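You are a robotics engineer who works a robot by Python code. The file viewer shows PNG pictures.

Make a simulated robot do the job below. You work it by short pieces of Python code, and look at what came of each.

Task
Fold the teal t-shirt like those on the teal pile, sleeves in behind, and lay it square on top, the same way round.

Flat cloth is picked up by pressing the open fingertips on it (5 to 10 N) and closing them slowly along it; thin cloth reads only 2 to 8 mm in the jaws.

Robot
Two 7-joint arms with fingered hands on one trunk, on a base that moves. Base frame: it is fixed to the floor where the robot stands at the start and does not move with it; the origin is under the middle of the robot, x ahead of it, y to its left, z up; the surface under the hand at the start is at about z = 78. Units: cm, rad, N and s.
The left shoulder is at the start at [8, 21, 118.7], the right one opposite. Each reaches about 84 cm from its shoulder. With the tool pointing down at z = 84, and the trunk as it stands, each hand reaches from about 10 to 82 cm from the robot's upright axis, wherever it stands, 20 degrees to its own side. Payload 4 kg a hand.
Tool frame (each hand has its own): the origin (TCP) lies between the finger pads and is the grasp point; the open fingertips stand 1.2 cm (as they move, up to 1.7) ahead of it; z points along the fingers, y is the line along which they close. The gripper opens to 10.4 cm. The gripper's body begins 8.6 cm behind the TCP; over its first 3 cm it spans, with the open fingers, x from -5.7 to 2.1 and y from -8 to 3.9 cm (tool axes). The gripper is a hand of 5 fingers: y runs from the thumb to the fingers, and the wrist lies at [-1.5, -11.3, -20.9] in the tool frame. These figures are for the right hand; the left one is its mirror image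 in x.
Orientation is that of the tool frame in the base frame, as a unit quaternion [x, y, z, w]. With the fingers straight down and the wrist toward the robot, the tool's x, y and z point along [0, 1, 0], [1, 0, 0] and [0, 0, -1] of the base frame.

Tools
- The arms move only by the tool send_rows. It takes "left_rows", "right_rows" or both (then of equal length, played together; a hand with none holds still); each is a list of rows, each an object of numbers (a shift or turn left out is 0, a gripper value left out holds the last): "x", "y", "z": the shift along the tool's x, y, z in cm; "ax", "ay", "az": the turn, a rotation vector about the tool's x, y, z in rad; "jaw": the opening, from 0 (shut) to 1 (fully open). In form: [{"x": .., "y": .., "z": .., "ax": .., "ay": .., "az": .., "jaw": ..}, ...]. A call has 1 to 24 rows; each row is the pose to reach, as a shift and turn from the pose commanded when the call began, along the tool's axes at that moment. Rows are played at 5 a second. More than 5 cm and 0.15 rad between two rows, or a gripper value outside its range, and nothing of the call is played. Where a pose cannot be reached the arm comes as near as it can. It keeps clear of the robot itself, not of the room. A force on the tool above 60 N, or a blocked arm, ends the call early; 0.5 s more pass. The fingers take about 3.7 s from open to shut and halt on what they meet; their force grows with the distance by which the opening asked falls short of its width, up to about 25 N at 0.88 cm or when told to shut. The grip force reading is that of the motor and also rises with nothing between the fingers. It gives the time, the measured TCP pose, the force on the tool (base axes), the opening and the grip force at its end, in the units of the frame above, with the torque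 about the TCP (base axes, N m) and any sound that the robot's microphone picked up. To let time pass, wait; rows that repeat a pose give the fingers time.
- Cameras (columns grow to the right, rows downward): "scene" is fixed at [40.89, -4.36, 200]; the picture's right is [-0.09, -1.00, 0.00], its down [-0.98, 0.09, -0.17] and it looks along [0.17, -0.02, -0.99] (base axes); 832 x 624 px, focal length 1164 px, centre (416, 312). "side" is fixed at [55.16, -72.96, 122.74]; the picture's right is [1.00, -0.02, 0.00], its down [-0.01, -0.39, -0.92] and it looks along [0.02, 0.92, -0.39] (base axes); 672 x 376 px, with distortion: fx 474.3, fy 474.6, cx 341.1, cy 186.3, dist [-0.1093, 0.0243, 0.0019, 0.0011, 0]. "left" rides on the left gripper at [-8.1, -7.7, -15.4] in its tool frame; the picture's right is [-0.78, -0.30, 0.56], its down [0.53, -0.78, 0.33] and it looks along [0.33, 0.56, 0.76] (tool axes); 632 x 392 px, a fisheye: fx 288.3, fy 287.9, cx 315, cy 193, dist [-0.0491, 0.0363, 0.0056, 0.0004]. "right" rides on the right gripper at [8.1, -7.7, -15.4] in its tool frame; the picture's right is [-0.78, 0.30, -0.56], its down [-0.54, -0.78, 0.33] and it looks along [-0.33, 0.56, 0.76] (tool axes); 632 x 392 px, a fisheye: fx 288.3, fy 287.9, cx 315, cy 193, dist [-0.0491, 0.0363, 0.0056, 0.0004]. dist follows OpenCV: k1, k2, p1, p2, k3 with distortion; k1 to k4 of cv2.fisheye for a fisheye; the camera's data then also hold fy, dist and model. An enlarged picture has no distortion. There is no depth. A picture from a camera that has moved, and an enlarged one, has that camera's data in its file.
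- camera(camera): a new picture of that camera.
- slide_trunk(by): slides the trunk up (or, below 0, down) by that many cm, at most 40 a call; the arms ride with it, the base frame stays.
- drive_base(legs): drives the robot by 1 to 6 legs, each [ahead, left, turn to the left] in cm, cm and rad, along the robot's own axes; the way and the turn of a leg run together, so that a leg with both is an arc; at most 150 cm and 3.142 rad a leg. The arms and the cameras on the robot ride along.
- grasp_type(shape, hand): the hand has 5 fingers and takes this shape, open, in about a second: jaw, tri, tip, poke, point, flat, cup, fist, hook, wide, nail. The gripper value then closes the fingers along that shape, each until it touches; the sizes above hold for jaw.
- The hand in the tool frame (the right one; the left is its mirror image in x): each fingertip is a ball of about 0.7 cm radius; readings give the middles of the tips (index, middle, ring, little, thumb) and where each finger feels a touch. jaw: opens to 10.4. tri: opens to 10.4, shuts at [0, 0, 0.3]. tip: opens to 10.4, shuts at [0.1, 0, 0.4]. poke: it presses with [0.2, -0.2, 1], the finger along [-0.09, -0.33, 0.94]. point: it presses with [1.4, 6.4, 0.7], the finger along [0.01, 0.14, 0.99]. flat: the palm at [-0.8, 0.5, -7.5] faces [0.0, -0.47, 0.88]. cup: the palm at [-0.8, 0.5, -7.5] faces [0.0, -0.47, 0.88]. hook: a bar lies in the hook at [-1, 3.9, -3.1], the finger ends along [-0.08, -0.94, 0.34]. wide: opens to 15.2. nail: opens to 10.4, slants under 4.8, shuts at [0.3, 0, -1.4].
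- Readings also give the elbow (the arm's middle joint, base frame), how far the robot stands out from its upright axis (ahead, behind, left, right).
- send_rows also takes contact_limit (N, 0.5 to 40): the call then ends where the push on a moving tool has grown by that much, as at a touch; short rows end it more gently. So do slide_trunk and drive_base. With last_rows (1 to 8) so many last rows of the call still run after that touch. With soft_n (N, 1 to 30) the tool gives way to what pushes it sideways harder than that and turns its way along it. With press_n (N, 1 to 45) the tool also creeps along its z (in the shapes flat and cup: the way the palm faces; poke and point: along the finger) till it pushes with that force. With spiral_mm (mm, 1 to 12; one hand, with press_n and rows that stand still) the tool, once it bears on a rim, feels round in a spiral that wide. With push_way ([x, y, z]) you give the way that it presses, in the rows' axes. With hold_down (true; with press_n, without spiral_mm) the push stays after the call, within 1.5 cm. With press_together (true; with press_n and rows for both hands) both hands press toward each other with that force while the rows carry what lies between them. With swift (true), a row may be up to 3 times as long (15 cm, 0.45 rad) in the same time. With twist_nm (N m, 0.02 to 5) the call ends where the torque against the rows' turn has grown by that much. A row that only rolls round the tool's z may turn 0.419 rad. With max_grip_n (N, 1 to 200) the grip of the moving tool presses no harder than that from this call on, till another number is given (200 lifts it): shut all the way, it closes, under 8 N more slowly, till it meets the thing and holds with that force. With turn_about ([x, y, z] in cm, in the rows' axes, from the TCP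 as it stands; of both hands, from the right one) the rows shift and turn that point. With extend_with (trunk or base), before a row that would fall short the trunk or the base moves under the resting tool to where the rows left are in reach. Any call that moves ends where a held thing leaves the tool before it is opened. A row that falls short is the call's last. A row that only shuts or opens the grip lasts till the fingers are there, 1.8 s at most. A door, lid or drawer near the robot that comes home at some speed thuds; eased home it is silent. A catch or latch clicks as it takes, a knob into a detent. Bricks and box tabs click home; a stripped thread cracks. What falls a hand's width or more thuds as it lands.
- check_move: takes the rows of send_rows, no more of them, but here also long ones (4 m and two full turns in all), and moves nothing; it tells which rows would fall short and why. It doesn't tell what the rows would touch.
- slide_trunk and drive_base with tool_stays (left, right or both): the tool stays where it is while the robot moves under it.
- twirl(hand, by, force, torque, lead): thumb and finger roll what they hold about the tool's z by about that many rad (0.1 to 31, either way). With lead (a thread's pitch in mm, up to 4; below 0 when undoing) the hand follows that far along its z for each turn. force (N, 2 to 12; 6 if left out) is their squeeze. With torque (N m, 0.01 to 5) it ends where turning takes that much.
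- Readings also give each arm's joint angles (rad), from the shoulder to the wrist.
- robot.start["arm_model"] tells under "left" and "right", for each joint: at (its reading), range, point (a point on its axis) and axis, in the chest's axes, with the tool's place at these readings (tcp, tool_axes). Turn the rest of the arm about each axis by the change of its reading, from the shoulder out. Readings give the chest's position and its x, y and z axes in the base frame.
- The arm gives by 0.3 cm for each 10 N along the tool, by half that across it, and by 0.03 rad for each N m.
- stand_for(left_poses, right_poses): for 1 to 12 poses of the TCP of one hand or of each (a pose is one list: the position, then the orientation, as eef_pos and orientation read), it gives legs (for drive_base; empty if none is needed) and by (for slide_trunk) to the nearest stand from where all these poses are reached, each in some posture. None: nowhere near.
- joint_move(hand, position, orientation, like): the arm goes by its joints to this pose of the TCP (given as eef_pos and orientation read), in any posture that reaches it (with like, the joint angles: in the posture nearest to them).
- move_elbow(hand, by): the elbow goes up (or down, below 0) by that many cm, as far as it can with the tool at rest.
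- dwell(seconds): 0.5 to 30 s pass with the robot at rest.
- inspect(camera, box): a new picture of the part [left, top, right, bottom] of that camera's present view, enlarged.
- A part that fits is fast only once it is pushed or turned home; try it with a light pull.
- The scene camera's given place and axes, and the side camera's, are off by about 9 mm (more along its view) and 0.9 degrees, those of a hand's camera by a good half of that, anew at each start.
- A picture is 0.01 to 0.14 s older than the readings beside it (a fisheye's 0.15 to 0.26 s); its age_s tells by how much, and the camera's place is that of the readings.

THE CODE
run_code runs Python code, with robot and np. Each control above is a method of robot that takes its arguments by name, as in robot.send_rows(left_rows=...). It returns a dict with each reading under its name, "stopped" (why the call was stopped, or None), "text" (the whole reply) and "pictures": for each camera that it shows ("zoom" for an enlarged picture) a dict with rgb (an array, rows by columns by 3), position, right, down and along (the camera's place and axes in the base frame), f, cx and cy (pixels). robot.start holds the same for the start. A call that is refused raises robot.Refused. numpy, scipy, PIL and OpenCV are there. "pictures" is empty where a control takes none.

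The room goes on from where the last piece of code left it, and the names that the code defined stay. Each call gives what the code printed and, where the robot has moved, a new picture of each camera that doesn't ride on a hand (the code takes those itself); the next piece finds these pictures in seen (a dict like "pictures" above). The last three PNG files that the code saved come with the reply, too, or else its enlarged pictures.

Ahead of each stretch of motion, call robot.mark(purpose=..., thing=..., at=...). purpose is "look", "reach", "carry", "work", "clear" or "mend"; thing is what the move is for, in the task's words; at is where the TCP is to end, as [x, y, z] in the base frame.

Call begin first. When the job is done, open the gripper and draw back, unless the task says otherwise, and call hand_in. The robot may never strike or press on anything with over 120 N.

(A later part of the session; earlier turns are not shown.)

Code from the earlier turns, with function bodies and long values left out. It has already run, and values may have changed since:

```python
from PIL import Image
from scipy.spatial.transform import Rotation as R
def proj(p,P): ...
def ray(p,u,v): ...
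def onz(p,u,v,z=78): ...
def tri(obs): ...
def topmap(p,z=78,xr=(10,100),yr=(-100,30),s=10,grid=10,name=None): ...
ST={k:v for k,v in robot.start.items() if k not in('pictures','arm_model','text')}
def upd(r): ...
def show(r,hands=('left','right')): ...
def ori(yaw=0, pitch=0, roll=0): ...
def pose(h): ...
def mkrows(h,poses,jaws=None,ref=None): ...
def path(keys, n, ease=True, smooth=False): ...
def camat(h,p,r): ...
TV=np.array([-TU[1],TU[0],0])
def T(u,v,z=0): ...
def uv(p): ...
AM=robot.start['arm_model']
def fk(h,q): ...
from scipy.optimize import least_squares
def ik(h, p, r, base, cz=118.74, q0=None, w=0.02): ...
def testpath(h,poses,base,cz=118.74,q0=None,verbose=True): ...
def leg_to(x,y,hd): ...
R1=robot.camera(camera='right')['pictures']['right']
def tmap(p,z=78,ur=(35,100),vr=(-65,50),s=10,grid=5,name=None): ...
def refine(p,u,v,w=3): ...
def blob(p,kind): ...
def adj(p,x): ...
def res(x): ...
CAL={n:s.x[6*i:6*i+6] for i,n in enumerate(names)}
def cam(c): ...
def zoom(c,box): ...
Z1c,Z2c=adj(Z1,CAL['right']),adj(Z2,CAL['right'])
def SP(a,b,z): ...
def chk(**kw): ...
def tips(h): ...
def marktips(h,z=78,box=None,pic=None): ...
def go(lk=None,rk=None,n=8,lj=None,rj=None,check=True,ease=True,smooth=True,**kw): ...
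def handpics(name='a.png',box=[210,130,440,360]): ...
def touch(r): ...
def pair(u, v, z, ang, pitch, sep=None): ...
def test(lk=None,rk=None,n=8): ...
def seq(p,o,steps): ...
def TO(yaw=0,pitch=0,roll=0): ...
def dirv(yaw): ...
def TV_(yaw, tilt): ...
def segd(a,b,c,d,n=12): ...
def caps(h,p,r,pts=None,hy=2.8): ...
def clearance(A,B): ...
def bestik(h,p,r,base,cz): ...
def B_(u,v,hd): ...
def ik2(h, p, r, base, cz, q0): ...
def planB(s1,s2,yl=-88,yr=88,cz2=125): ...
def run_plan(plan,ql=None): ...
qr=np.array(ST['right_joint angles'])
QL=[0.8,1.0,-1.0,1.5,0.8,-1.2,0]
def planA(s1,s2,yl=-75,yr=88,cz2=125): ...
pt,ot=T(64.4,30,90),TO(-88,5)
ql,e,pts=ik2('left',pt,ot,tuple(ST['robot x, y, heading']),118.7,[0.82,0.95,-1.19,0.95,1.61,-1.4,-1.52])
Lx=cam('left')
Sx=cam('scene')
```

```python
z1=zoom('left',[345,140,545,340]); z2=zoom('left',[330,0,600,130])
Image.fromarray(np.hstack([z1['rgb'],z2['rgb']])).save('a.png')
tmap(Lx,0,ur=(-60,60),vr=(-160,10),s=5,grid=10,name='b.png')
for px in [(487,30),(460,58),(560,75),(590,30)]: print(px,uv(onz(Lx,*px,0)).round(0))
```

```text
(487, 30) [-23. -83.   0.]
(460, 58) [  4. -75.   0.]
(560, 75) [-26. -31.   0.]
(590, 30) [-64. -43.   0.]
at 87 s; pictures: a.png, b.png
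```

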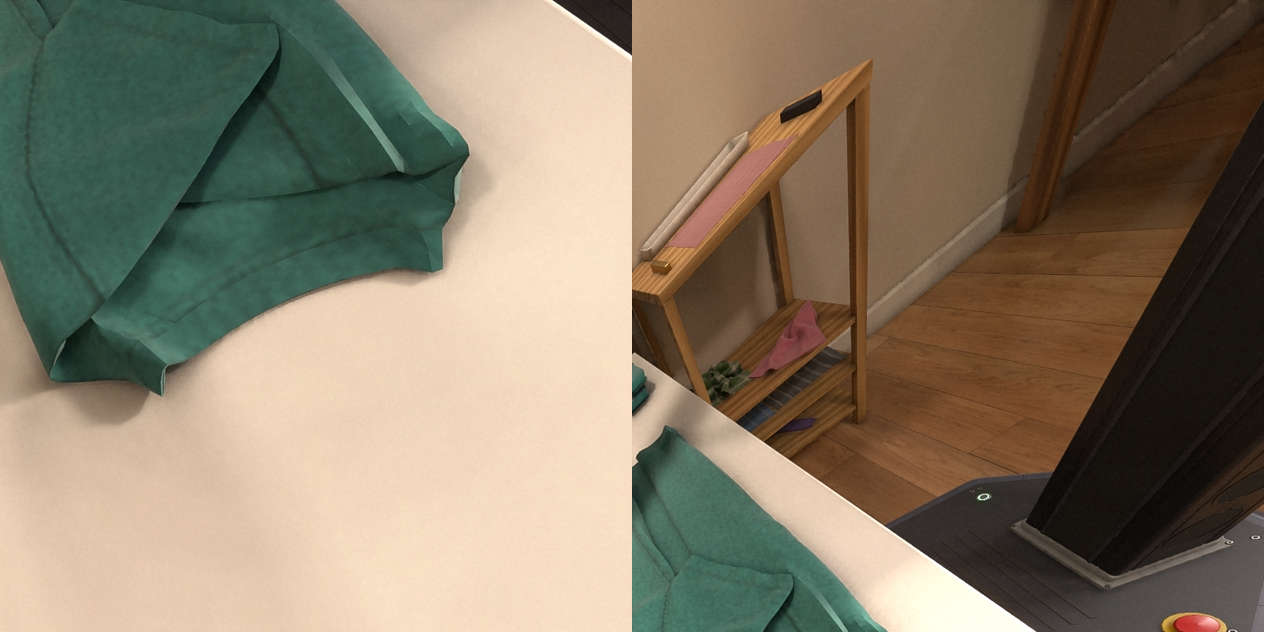

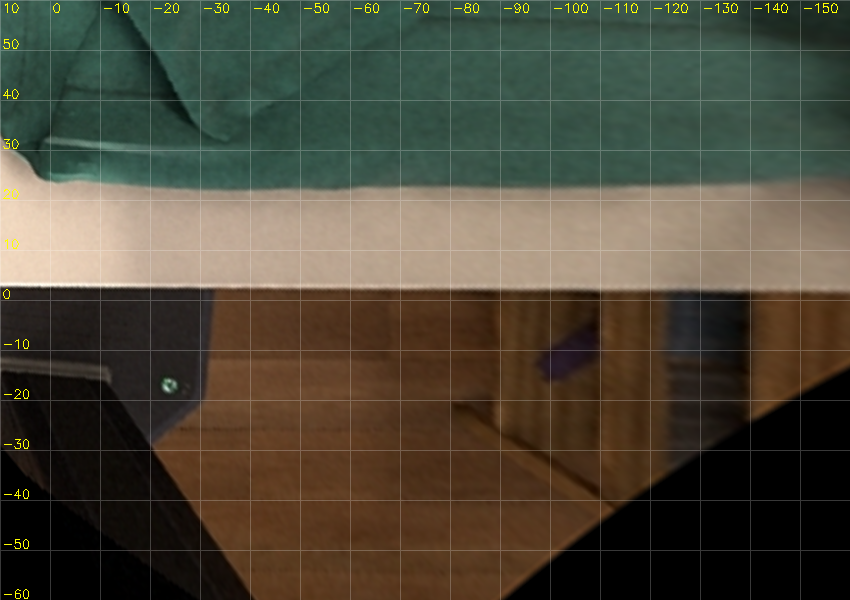

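```python
foot=onz(z2,231,423,0); print('foot',uv(foot).round(1))
def onv(p,a,b,v):
    d=ray(p,a,b); t=(v-p['position']@TV)/(d@TV); return p['position']+t*d
vf=uv(foot)[1]
print('top corners',[uv(onv(z2,a,b,vf+1)).round(1) for a,b in [(240,60),(30,297),(222,320)]])
print('wall foot',[uv(onz(z2,a,b,0)).round(0) for a,b in [(250,330),(370,232),(400,232)]])
z3=zoom('left',[200,0,440,60]); Image.fromarray(z3['rgb']).save('a.png')
print(uv(z2['position']))
```

```text
foot [-21.8 -78.7   0. ]
top corners [array([-22.9, -77.7,  78.4]), array([ 27.9, -77.7,  77.7]), array([-18.7, -77.7,  36.8])]
wall foot [array([ -57., -120.,    0.]), array([ -99., -121.,    0.]), array([ -98., -109.,    0.])]
[ 55.95529889  38.60148245 104.41858485]
at 87 s; pictures: a.png
```

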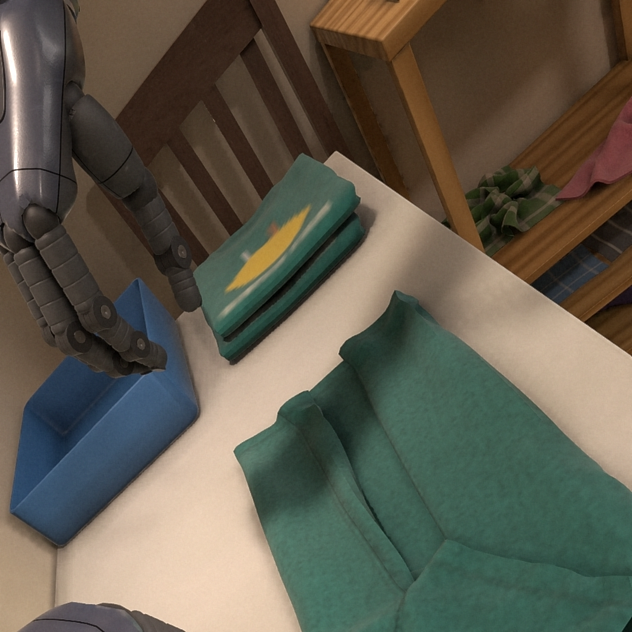

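```python
R1c=adj(R1,CAL['right'])
print('tray far-left top',[(uv(X).round(1),e) for X,e in [tri([(z3,10,510),(R1c,347.5,87)])]],'near-left bottom',uv(onz(z3,199,412,77.8)).round(1),uv(onz(R1c,300,195,77.8)).round(1))
print('near-right top',[(uv(X).round(1),e) for X,e in [tri([(z3,137,278),(Z1c,533,397)])]])
print('pile',[(uv(X).round(1),e) for X,e in [tri([(z3,243,253),(Z1c,305,472)]),tri([(z3,224,292),(Z1c,262,321)]),tri([(z3,307,207),(Z2c,263,398)]),tri([(z3,303,154),(Z2c,473,532)])]])
yL,yR=-88,88
pL=np.array([64.3,29.0]); pR=np.array([50.7,28.9])
robot.mark(purpose='reach',thing='teal t-shirt, both shoulders',at=T(*pR,79.6).tolist())
r=go([(T(*pL,86),TO(yL,5)),(T(*pL,82.3),TO(yL,5))],[(T(57,10,91),TO(68,2)),(T(52,24,86.5),TO(85,0)),(T(*pR,82.3),TO(yR,0))],n=16,lj=0.41,rj=0.41)
if r: Image.fromarray(np.hstack([marktips('left',78.4,box=[230,150,420,340]),marktips('right',78.4,box=[230,150,420,340])])).save('a.png')
```

```text
tray far-left top [(array([ 94.4, -28.6,  85.6]), [0.19, 0.19])] near-left bottom [ 71.1 -31.6  77.8] [ 72.  -29.1  77.8]
near-right top [(array([ 70.7, -57.2,  85.7]), [0.11, 0.11])]
pile [(array([ 57.7, -44.3,  82.2]), [0.1, 0.1]), (array([ 61.5, -37.5,  82.7]), [0.11, 0.11]), (array([ 49.7, -39.1,  82.2]), [0.24, 0.24]), (array([ 46.4, -53.8,  82.2]), [0.0, 0.0])]
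t 90.9 stopped None base [12.35, 6.09, -0.438] chest z 118.77
  left [70.3, 5.34, 82.28] F [1.3, 0.9, -1.8] w 4.16 grip 0.0 elbow [50.0, 33.2, 101.4]
  right [57.35, 9.78, 82.09] F [0.9, 0.6, -0.3] w 4.1 grip 0.0 elbow [38.2, -25.7, 110.8]
at 91 s; pictures: scene, side, a.png
```

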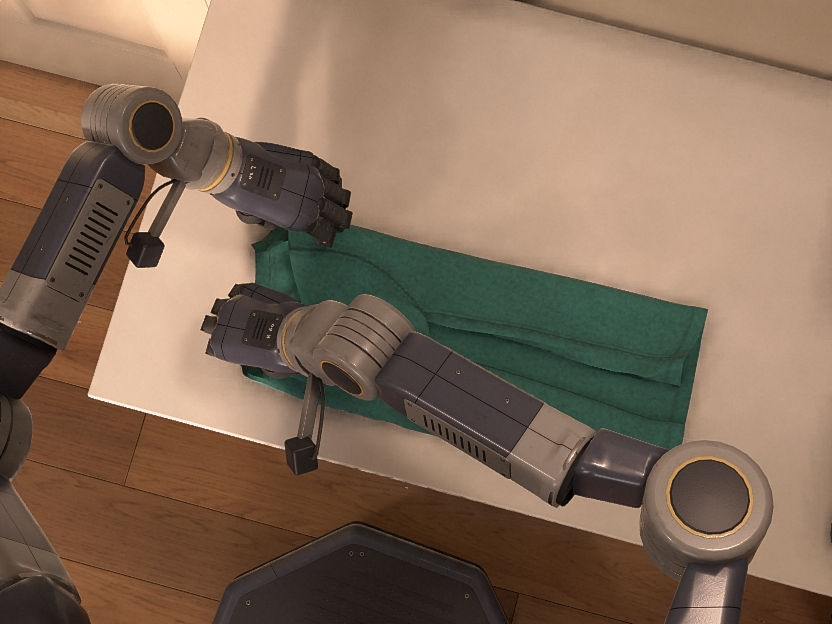

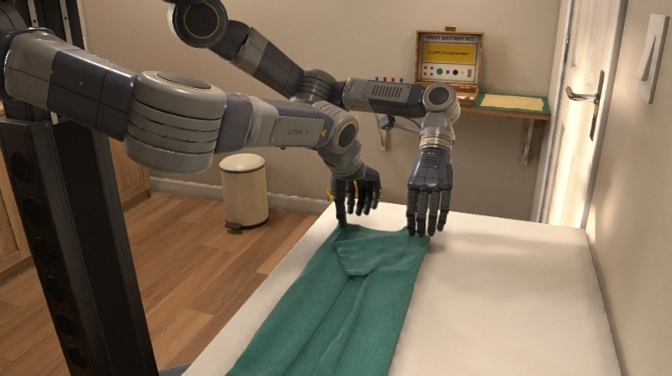

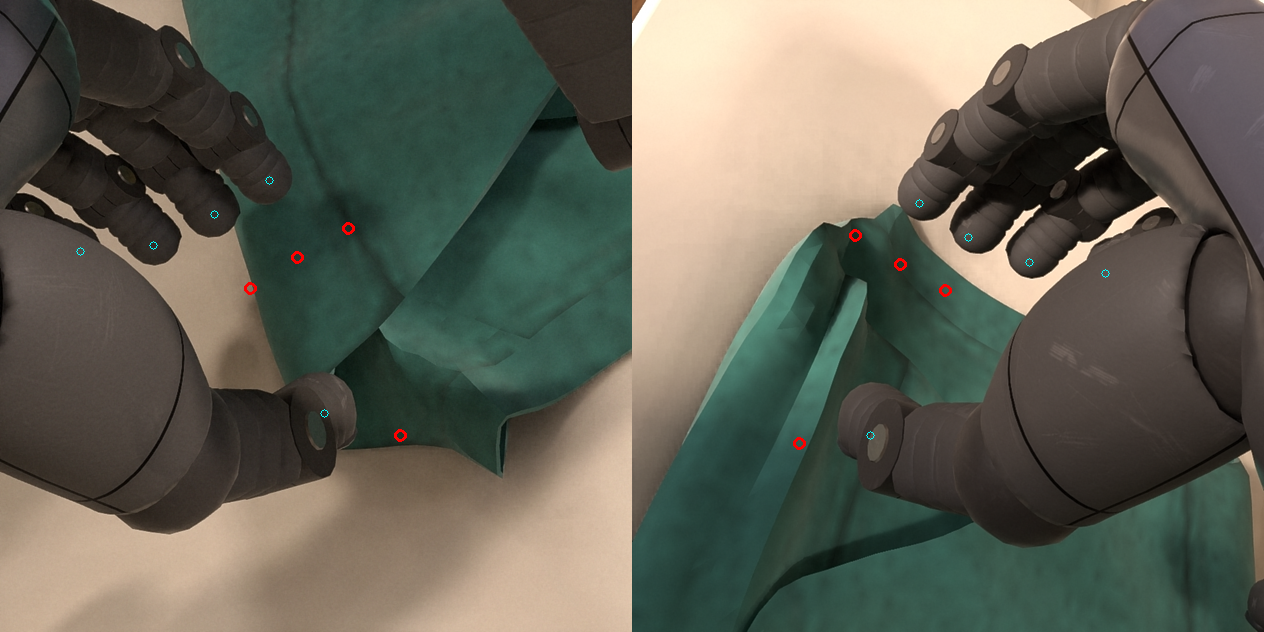

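```python
pL=np.array([64.3,28.7]); pR=np.array([50.6,28.8])
r=go([(T(*pL,80.1),TO(yL,6))],[(T(*pR,80.1),TO(yR,0))],n=4)
rows=[{}]*8
r=upd(robot.send_rows(left_rows=rows,right_rows=rows,press_n=6.5,max_grip_n=15)); show(r); print(r['left_fingertips'],r['right_fingertips'])
rows=[{'jaw':float(j)} for j in np.linspace(0.40,0.16,7)[1:]]
r=upd(robot.send_rows(left_rows=rows,right_rows=rows,press_n=6.5)); show(r); print(r['left_fingertips'],r['right_fingertips'])
handpics(box=[230,150,420,340])
Sx=cam('scene'); tmap(Sx,78.6,ur=(40,75),vr=(-22,40),s=20,name='c.png');
```

```text
t 92.1 stopped None base [12.35, 6.09, -0.438] chest z 118.77
  left [70.27, 4.96, 80.17] F [2.1, 0.4, -0.4] w 4.16 grip 0.0 elbow [49.6, 32.6, 100.5]
  right [57.44, 9.76, 80.11] F [0.7, 1.1, 1.0] w 4.12 grip 0.0 elbow [37.9, -25.2, 109.4]
t 94.2 stopped None base [12.35, 6.09, -0.438] chest z 118.78
  left [70.24, 4.9, 79.6] F [0.5, 1.4, 6.7] w 4.22 grip 0.0 elbow [49.6, 32.4, 100.3]
  right [57.41, 9.74, 79.38] F [0.6, -0.6, 6.4] w 4.18 grip 0.1 elbow [37.9, -24.9, 109.0]
[[-0.63, 2.77, 0.38], [1.16, 2.84, 0.37], [2.91, 2.83, -0.04], [4.27, 3.13, -1.19], [-0.04, -2.9, 0.3]] [[0.6, 2.82, 0.44], [-1.05, 2.77, 0.45], [-2.75, 2.82, -0.04], [-4.27, 3.02, -1.23], [-0.03, -2.89, 0.32]]
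t 98.3 stopped None base [12.35, 6.09, -0.438] chest z 118.78
  left [70.16, 4.71, 79.27] F [0.7, -1.9, 8.0] w 1.68 grip 4.0 elbow [49.5, 32.2, 100.1]
  right [57.46, 9.84, 79.18] F [0.3, 2.8, 7.4] w 1.52 grip 1.7 elbow [37.8, -24.9, 108.7]
[[-0.65, 1.17, 0.33], [1.07, 1.64, 0.26], [2.81, 1.22, 0.06], [4.17, 1.41, -1.27], [-0.02, -0.84, 0.06]] [[0.65, 1.14, 0.27], [-1.11, 1.65, 0.28], [-2.73, 1.02, 0.02], [-4.21, 1.29, -1.23], [0.11, -0.65, 0.04]]
at 99 s; pictures: scene, side, a.png, c.png
```

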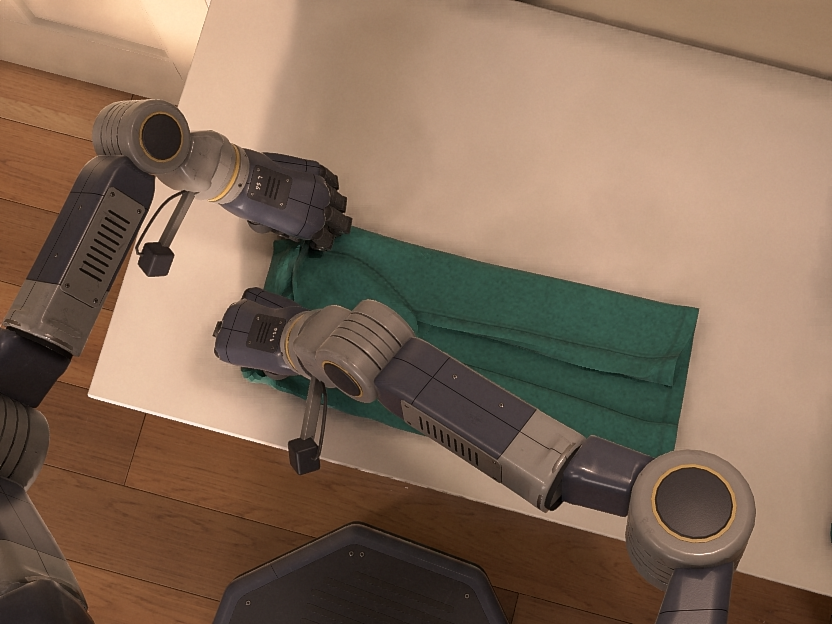

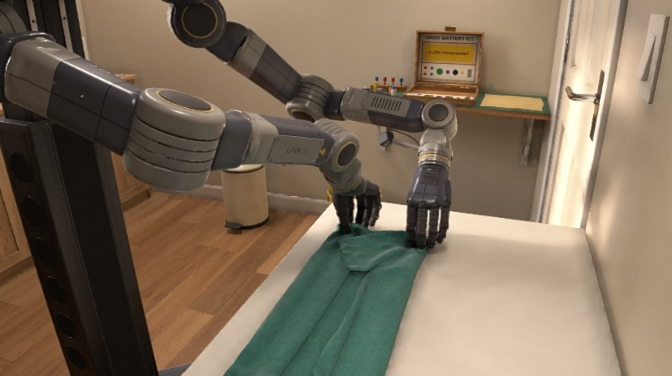

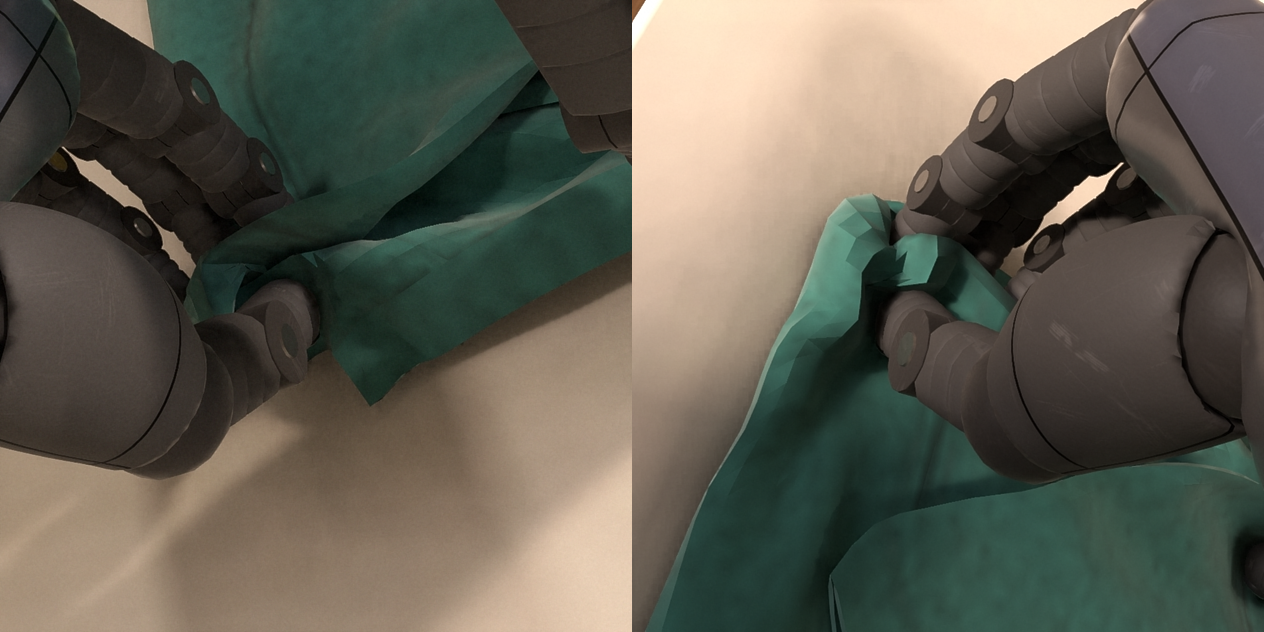

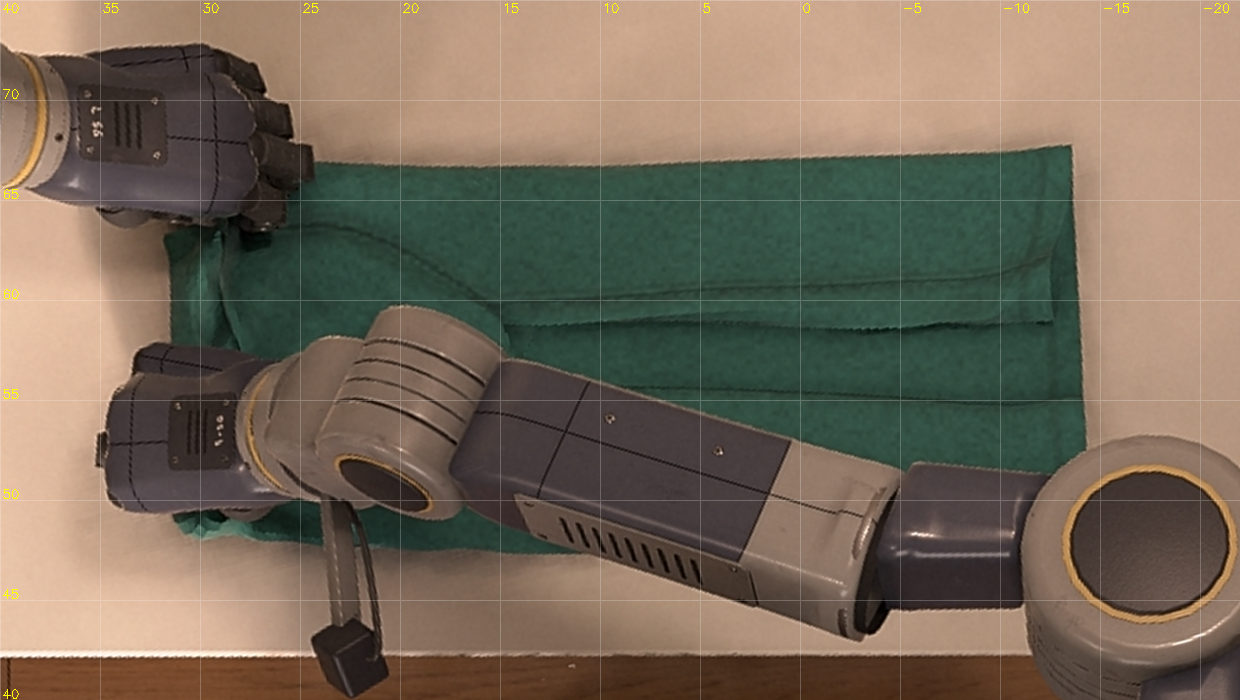

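```python
rows=[{'jaw':0.0}]*2
r=upd(robot.send_rows(left_rows=rows,right_rows=rows,press_n=4,max_grip_n=15)); show(r); print(r['left_fingertips'],r['right_fingertips'])
a=uv(pose('left')[0]);b=uv(pose('right')[0]); print(a,b)
robot.mark(purpose='carry',thing='teal t-shirt, by the shoulders to the pile',at=T(a[0],26,87).tolist())
r=go([(T(a[0],a[1],81),TO(yL,6)),(T(a[0]+.2,a[1]-1.8,87),TO(yL,8))],[(T(b[0],b[1],81),TO(yR,0)),(T(b[0]-.2,b[1]-1.8,87),TO(yR,2))],n=7)
print(r['left_fingertips'],r['right_fingertips'])
handpics(box=[190,80,500,390])
Image.fromarray(zoom('side',[280,160,470,330])['rgb']).save('b.png')
```

```text
t 99.6 stopped None base [12.35, 6.08, -0.438] chest z 118.77
  left [70.15, 4.76, 79.34] F [1.0, -1.9, 2.5] w 1.2 grip 15.5 elbow [49.5, 32.3, 100.1]
  right [57.42, 9.68, 79.17] F [-1.1, 0.2, 5.0] w 1.08 grip 15.7 elbow [37.7, -25.0, 108.7]
[[-0.65, 1.17, 0.33], [1.14, 1.31, 0.28], [2.77, 0.89, -0.04], [4.2, 1.14, -1.18], [-0.07, -0.5, 0.04]] [[0.65, 1.08, 0.26], [-1.12, 0.98, 0.2], [-2.7, 0.91, -0.01], [-4.31, 1.11, -1.25], [0.15, -0.38, -0.08]]
[64.29142147 28.46564993 79.34      ] [50.6463953 28.7350212 79.17     ]
t 101.5 stopped None base [12.35, 6.09, -0.438] chest z 118.69
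  left [69.74, 3.02, 86.81] F [1.0, 0.9, -0.2] w 0.9 grip 15.2 elbow [50.7, 32.8, 101.8]
  right [56.56, 8.09, 86.84] F [2.6, 1.1, -1.7] w 0.68 grip 15.9 elbow [37.5, -28.7, 112.5]
[[-0.58, 1.08, 0.36], [1.09, 1.05, 0.32], [2.78, 0.64, 0.04], [4.25, 0.83, -1.21], [-0.11, -0.5, 0.09]] [[0.65, 1.15, 0.33], [-1.11, 0.9, 0.26], [-2.73, 0.62, -0.05], [-4.24, 0.77, -1.2], [0.11, -0.29, 0.12]]
at 102 s; pictures: scene, side, a.png, b.png
```

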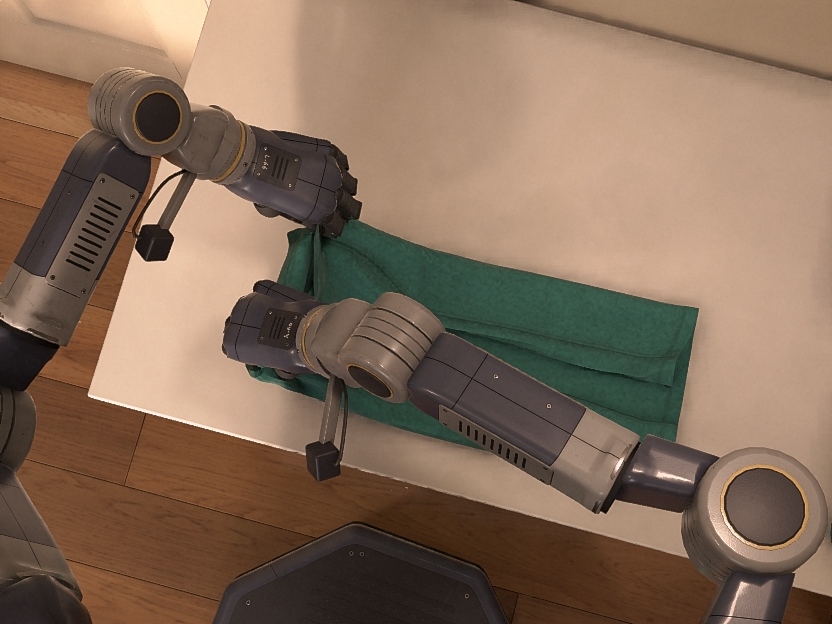

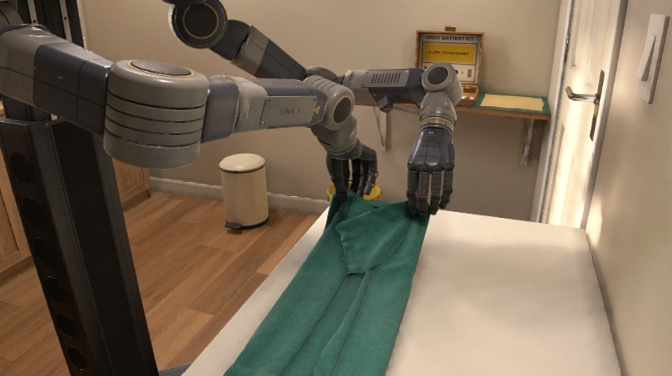

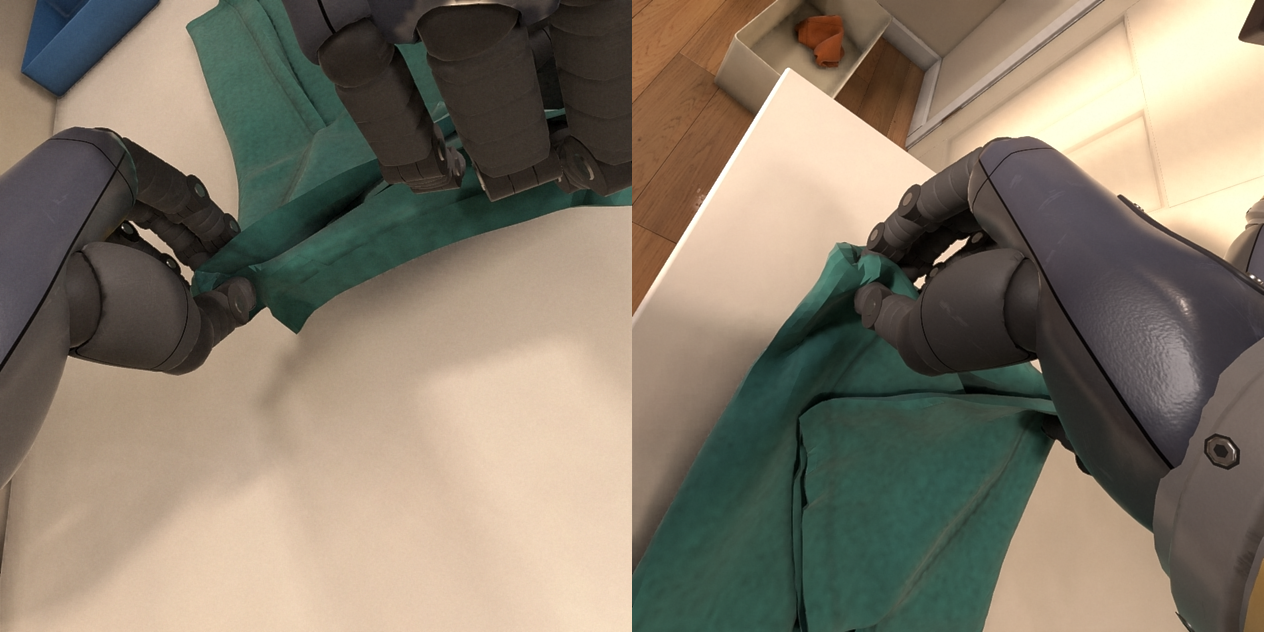

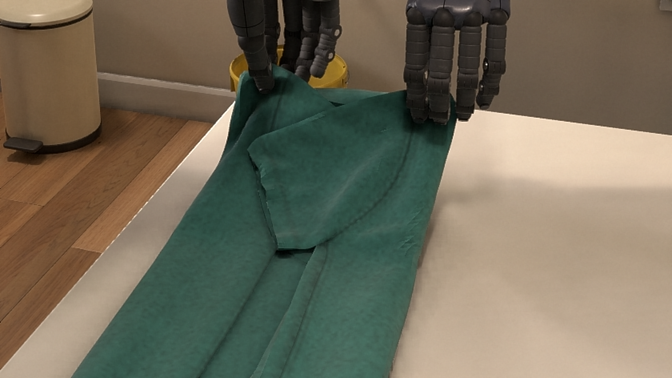

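```python
DU=(uv(pose('left')[0])[0]-uv(pose('right')[0])[0])/2; DV=(uv(pose('left')[0])[1]-uv(pose('right')[0])[1])/2; print(DU,DV)
def two(u,v,z,pl,pr,dz=0): return (T(u+DU,v+DV,z+dz),TO(yL,pl)),(T(u-DU,v-DV,z-dz),TO(yR,pr))
ks=[two(57.2,21,98,10,5),two(56.6,12,110,12,8),two(56,5,118.5,12,10)]
robot.mark(purpose='carry',thing='teal t-shirt, by the shoulders to the pile',at=T(56+DU,5,128.5).tolist())
r=go([k[0] for k in ks],[k[1] for k in ks],n=18)
if r and not r['stopped']:
    r=upd(robot.slide_trunk(by=10)); show(r)
print(ST['left_joint angles'],ST['right_joint angles'])
Image.fromarray(np.vstack([cam('left')['rgb'],cam('right')['rgb']])).save('a.png')
Image.fromarray(zoom('side',[230,0,500,376])['rgb']).save('b.png')
```

```text
7.059595434309699 -0.1282080491761235
t 106.6 stopped None base [12.35, 6.09, -0.438] chest z 118.82
  left [61.02, -16.96, 118.49] F [0.7, 0.4, -1.1] w 0.9 grip 14.9 elbow [58.5, 20.2, 119.0]
  right [47.56, -11.88, 118.41] F [2.3, 0.0, -1.6] w 0.66 grip 14.4 elbow [23.0, -43.6, 123.1]
t 108.4 stopped None base [12.35, 6.09, -0.438] chest z 128.52
  left [61.07, -16.98, 128.41] F [1.3, 1.2, -1.2] w 0.9 grip 14.5 elbow [58.5, 20.2, 128.9]
  right [47.61, -11.94, 128.32] F [1.8, 0.8, -0.7] w 0.66 grip 15.1 elbow [23.0, -43.5, 133.0]
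[0.335, 1.625, -0.904, 1.107, 1.831, -1.497, -0.592] [0.654, 1.754, -1.042, 1.628, 2.197, -1.344, -0.482]
at 109 s; pictures: scene, side, a.png, b.png
```

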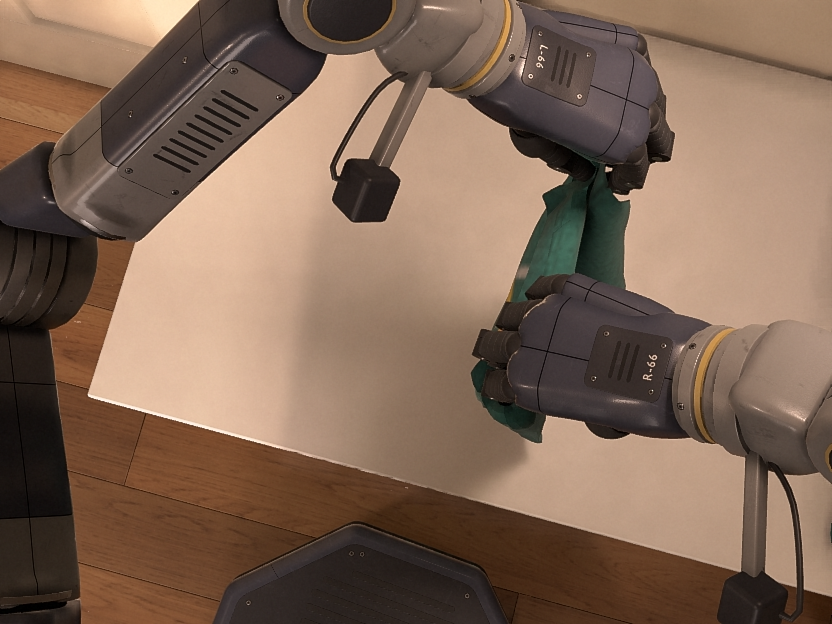

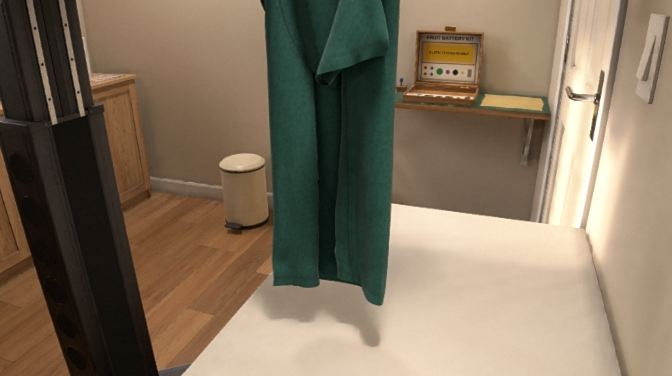

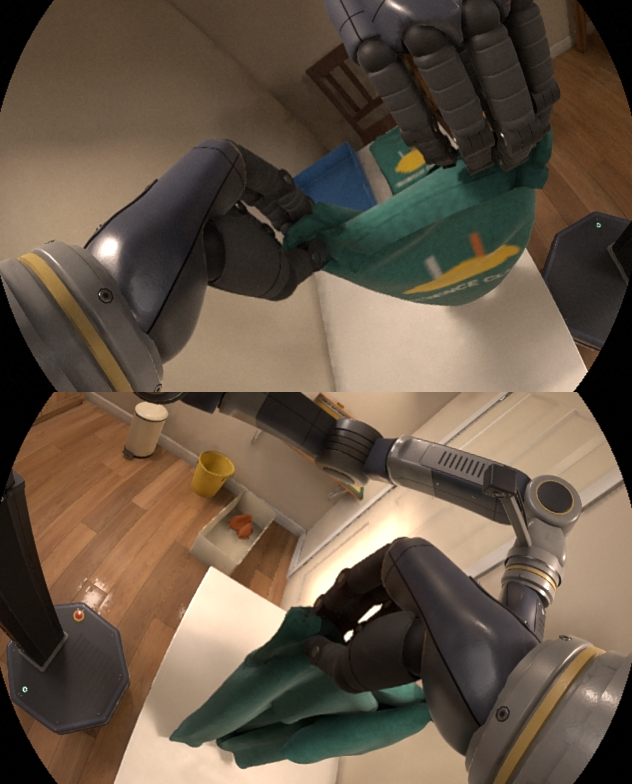

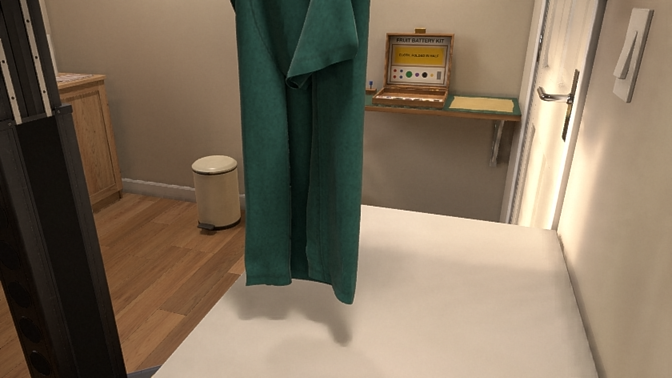

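```python
Sx,Dx,Lx,Rx=cam('scene'),cam('side'),cam('left'),cam('right')
zr=zoom('right',[150,200,440,392]); zd=zoom('side',[250,0,420,320]); zs=zoom('scene',[440,130,700,470])
Image.fromarray(zr['rgb']).save('a.png');Image.fromarray(zd['rgb']).save('b.png');Image.fromarray(zs['rgb']).save('c.png')
print(uv(pose('left')[0]),uv(pose('right')[0]))
print('near hem',[(uv(X).round(1),e) for X,e in [tri([(Dx,273,286),(Rx,169,347)])]])
```

```text
[ 63.19453039   4.93118945 128.41      ] [ 48.82248619   5.06364913 128.32      ]
near hem [(array([49. , -0.9, 84.4]), [0.58, 0.58])]
at 111 s; pictures: a.png, b.png, c.png
```

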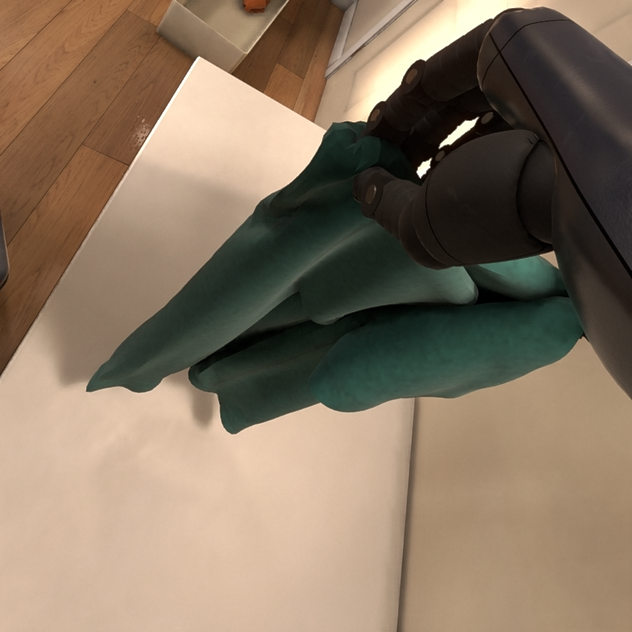

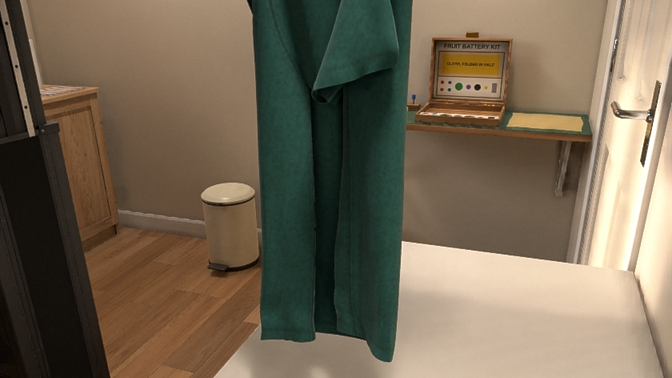

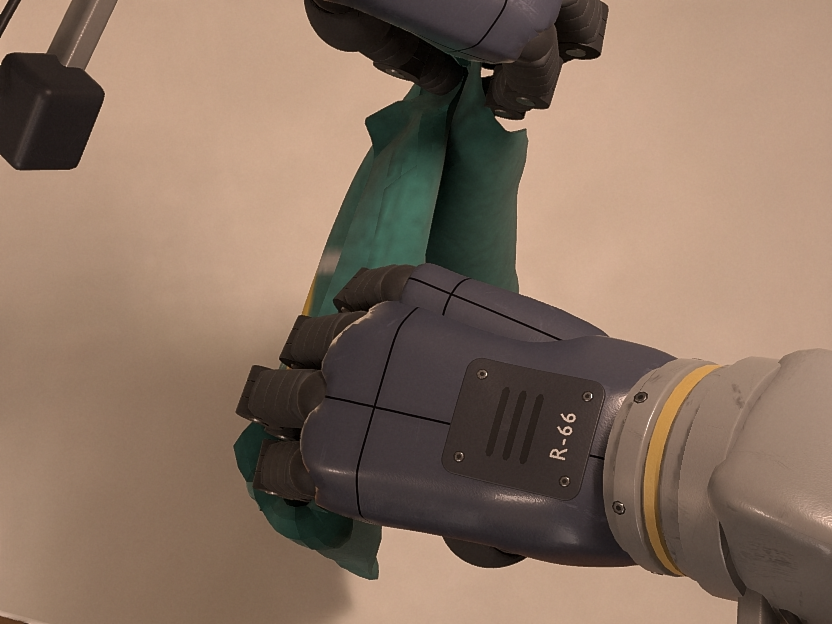

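```python
for n,o in {'near hem':[(zd,262,338),(zr,86,391)],'near flap end':[(zd,314,340),(zr,158,388)],'far hem':[(zd,390,362),(zr,233,433)],'far flap end':[(zd,337,333),(zr,190,373)],'sleeve tip':[(zd,315,92),(zr,312,385)],'sleeve low':[(zd,397,65),(zr,447,397),(zs,527,130)]}.items():
    X,e=tri(o); print(n,uv(X).round(1),e)
print('center back',[uv(onv(zd,a,b,7)).round(1) for a,b in [(325,333),(259,100),(410,30)]])
for z in (82.2,):
    Image.fromarray(np.hstack([tmap(p,z,ur=(40,70),vr=(-60,-26),s=18,grid=2) for p in (Z1c,Z2c)])).save('a.png')
```

```text
near hem [49.1 -1.  84.5] [0.28, 0.28]
near flap end [55.3  0.6 84.5] [0.11, 0.11]
far hem [64.9 -1.2 84.8] [0.34, 0.34]
far flap end [57.7  2.5 84.9] [0.04, 0.04]
sleeve tip [ 56.5   0.2 113.8] [0.16, 0.16]
sleeve low [ 64.9   0.8 116.8] [0.39, 0.49, 0.62]
center back [array([54.4,  7. , 81.3]), array([ 46.9,   7. , 111.5]), array([ 64.3,   7. , 119.3])]
at 111 s; pictures: a.png
```

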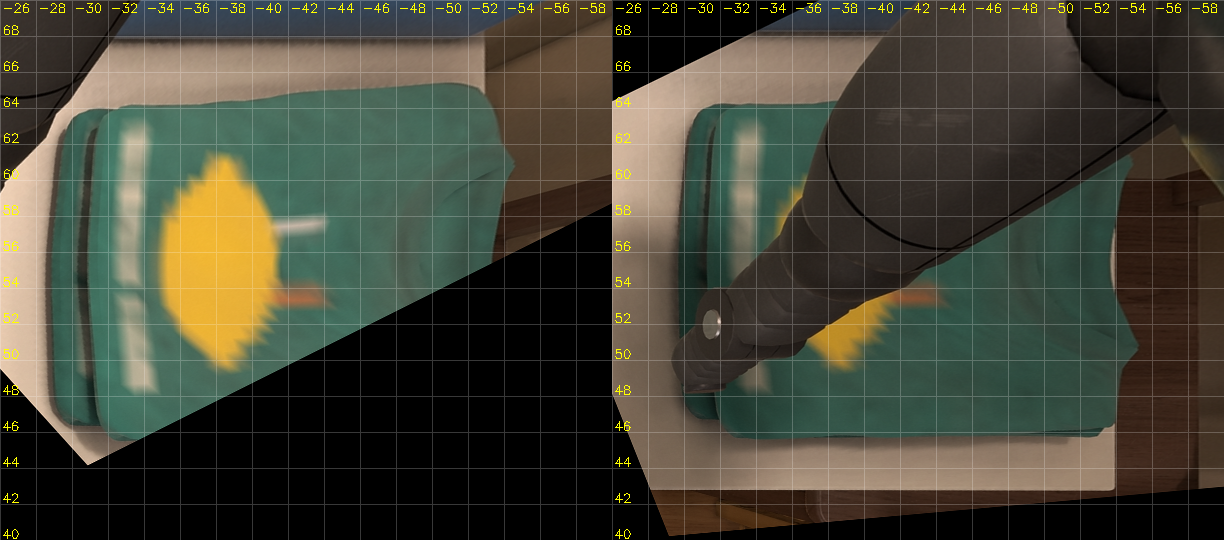

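```python
def planC(s2,cz):
    return [('hang',s2,cz,*two(54.5,-51.5,127,12,10)),('a',s2,cz,*two(54.8,-42,117,8,10)),('mid',s2,cz,*two(55.4,-31,106,0,12)),('b',s2,cz,*two(55.6,-42,98,-12,20)),('end',s2,cz,*two(55.6,-51,86,-20,25)),('brush',s2,cz,*two(55.6,-58,86,0,0))]
for s2,cz in [((9.5,-41,-10),128.5),((9.5,-41,-15),128.5),((11,-41,-12),128.5),((9.5,-41,-10),120)]:
    print(s2,cz); run_plan(planC(s2,cz))
```

```text
(9.5, -41, -10) 128.5
   hang l e0.0 m0.57(j6) elb[50, -15, 127] r e0.0 m0.46(j6) elb[34, -85, 127] clr 5.4 palm1 palm2
   a l e0.0 m0.62(j6) elb[46, -7, 123] r e0.0 m0.71(j6) elb[37, -81, 122] clr 5.4 palm1 palm2
   mid l e0.0 m0.63(j6) elb[41, -1, 120] r e0.0 m0.94(j6) elb[39, -73, 115] clr 5.6 palm1 palm2
   b l e0.0 m0.74(j6) elb[47, -11, 119] r e0.0 m0.86(j6) elb[27, -78, 106] clr 5.5 cam palm2
   end l e0.0 m0.77(j4) elb[47, -23, 114] r e0.0 m0.70(j6) elb[20, -77, 103] clr 5.2 cam palm2
   brush l e0.0 m0.74(j4) elb[45, -24, 110] r e0.0 m0.73(j6) elb[22, -82, 107] clr 4.6 cam palm2
(9.5, -41, -15) 128.5
   hang l e0.0 m0.58(j6) elb[52, -15, 127] r e0.0 m0.45(j6) elb[33, -85, 128] clr 5.4 palm1 palm2
   a l e0.0 m0.62(j6) elb[47, -6, 122] r e0.0 m0.69(j6) elb[36, -80, 122] clr 5.4 palm1 palm2
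   mid l e0.0 m0.62(j6) elb[41, -1, 120] r e0.0 m0.93(j6) elb[37, -72, 115] clr 5.6 palm1 palm2
   b l e0.0 m0.74(j6) elb[48, -10, 118] r e0.0 m0.86(j6) elb[27, -78, 107] clr 5.5 cam palm2
   end l e0.0 m0.85(j6) elb[49, -22, 113] r e0.0 m0.71(j6) elb[20, -77, 103] clr 5.2 cam palm2
   brush l e0.0 m0.87(j4) elb[46, -23, 109] r e0.0 m0.74(j6) elb[22, -82, 107] clr 4.6 cam palm2
(11, -41, -12) 128.5
   hang l e0.0 m0.58(j6) elb[52, -14, 127] r e0.0 m0.46(j6) elb[35, -85, 127] clr 5.4 palm1 palm2
   a l e0.0 m0.63(j6) elb[48, -6, 122] r e0.0 m0.71(j6) elb[38, -81, 122] clr 5.4 palm1 palm2
   mid l e0.0 m0.64(j6) elb[42, 0, 120] r e0.0 m0.95(j6) elb[39, -73, 115] clr 5.6 palm1 palm2
   b l e0.0 m0.75(j6) elb[49, -10, 118] r e0.0 m0.87(j6) elb[27, -79, 106] clr 5.5 cam palm2
   end l e0.0 m0.85(j6) elb[49, -22, 113] r e0.0 m0.71(j6) elb[20, -77, 102] clr 5.2 cam palm2
   brush l e0.0 m0.87(j4) elb[46, -22, 109] r e0.0 m0.73(j6) elb[23, -82, 107] clr 4.6 cam palm2
(9.5, -41, -10) 120
   hang l e0.0 m0.41(j2) elb[51, -18, 124] r e0.0 m0.31(j6) elb[36, -83, 124] clr 5.4 palm1 palm2
   a l e0.0 m0.49(j6) elb[48, -8, 119] r e0.0 m0.57(j6) elb[39, -79, 118] clr 5.4 palm1 palm2
   mid l e0.0 m0.52(j6) elb[43, -1, 116] r e0.0 m0.83(j6) elb[41, -72, 111] clr 5.6 palm1 palm2
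   b l e0.0 m0.63(j6) elb[48, -10, 115] r e0.0 m0.83(j6) elb[31, -80, 102] clr 5.5 cam palm2
   end l e0.0 m0.73(j6) elb[49, -21, 110] r e0.0 m0.70(j6) elb[21, -80, 97] clr 5.2 cam palm2
   brush l e0.0 m0.93(j4) elb[47, -22, 105] r e0.0 m0.71(j6) elb[25, -86, 104] clr 4.6 cam palm2
at 111 s; pictures: none, as the robot has not moved
```

```python
tgt=T(9.0,-42); leg=leg_to(tgt[0],tgt[1],ST['robot x, y, heading'][2]); print(leg)
robot.mark(purpose='carry',thing='teal t-shirt, by the shoulders to the pile',at=T(62.6,-47,128.4).tolist())
r=upd(robot.drive_base(legs=[leg])); show(r); print(uv(np.array(r['robot x, y, heading'][:2])),uv(pose('left')[0]),uv(pose('right')[0]))
Lx,Rx=cam('left'),cam('right'); Image.fromarray(np.vstack([Lx['rgb'],Rx['rgb']])).save('a.png')
zr=zoom('right',[60,170,330,392]); zl=zoom('left',[300,120,572,392]); Image.fromarray(np.hstack([zl['rgb'],zr['rgb']])).save('b.png')
```

```text
[4.093508967075452, -51.78777091768299, 0.0]
t 114.3 stopped None base [-6.01, -42.83, -0.438] chest z 128.52
  left [42.62, -65.98, 128.5] F [0.4, 1.7, -2.9] w 0.9 grip 14.8 elbow [40.2, -28.7, 129.0]
  right [29.17, -60.92, 128.42] F [2.5, 1.1, -0.4] w 0.66 grip 15.3 elbow [4.5, -92.3, 132.9]
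[  9.00117009 -42.30257601   0.        ] [ 62.61618855 -47.42402061 128.5       ] [ 48.24670088 -47.26934688 128.42      ]
at 115 s; pictures: scene, side, a.png, b.png
```

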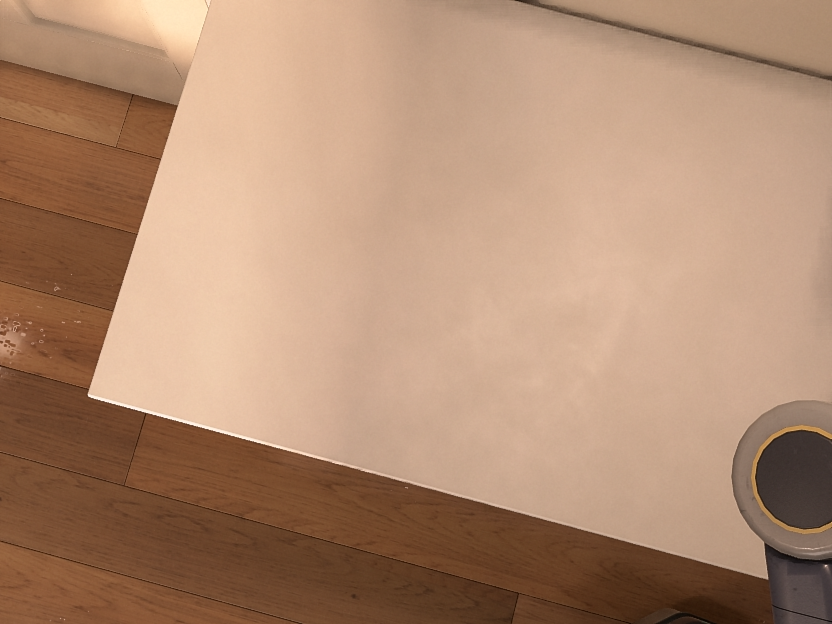

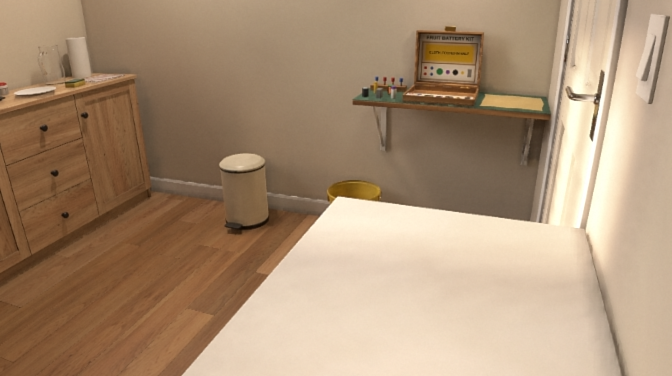

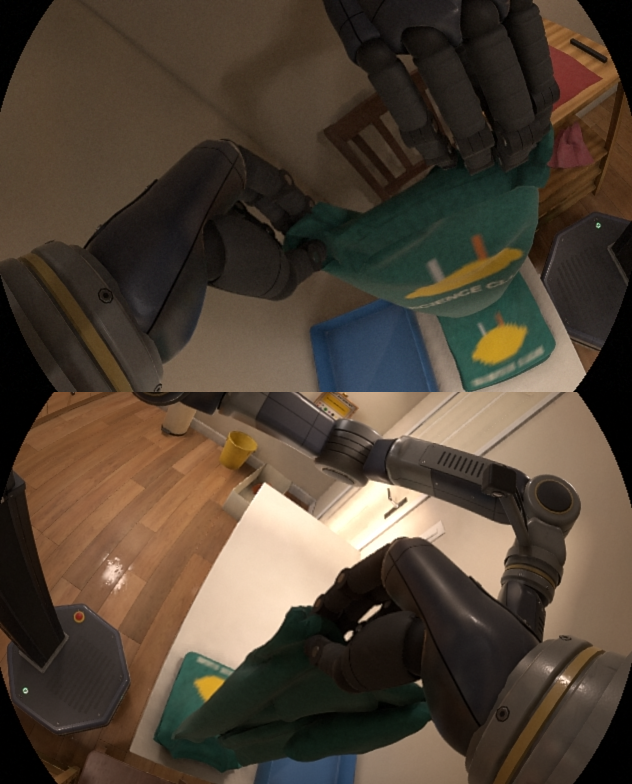

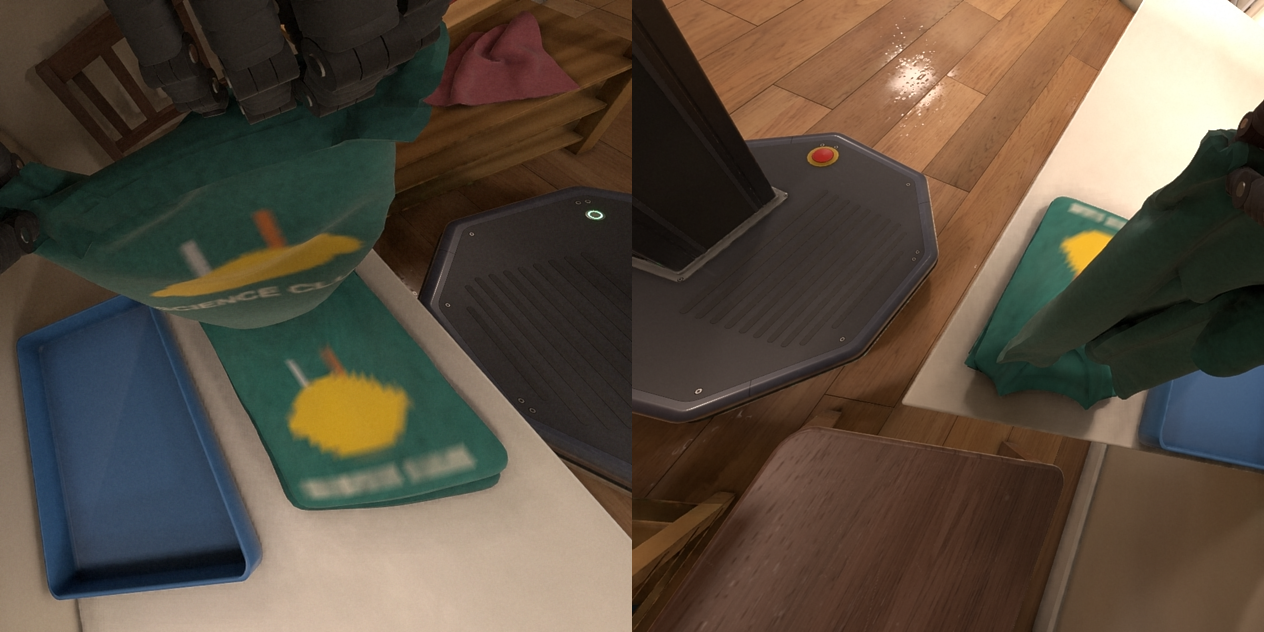

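```python
zl2=zoom('left',[420,260,572,392]); zr2=zoom('right',[130,250,280,392])
Image.fromarray(np.hstack([zl2['rgb'],zr2['rgb']])).save('a.png')
Image.fromarray(np.hstack([tmap(p,81.6,ur=(40,72),vr=(-62,-27),s=18,grid=2) for p in (zl2,zr2)])).save('b.png')
print(uv(zl2['position']),uv(zr2['position']))
```

```text
[ 54.21679074 -36.99600112 141.84953278] [ 39.24864128 -57.04246144 142.64054877]
at 116 s; pictures: a.png, b.png
```

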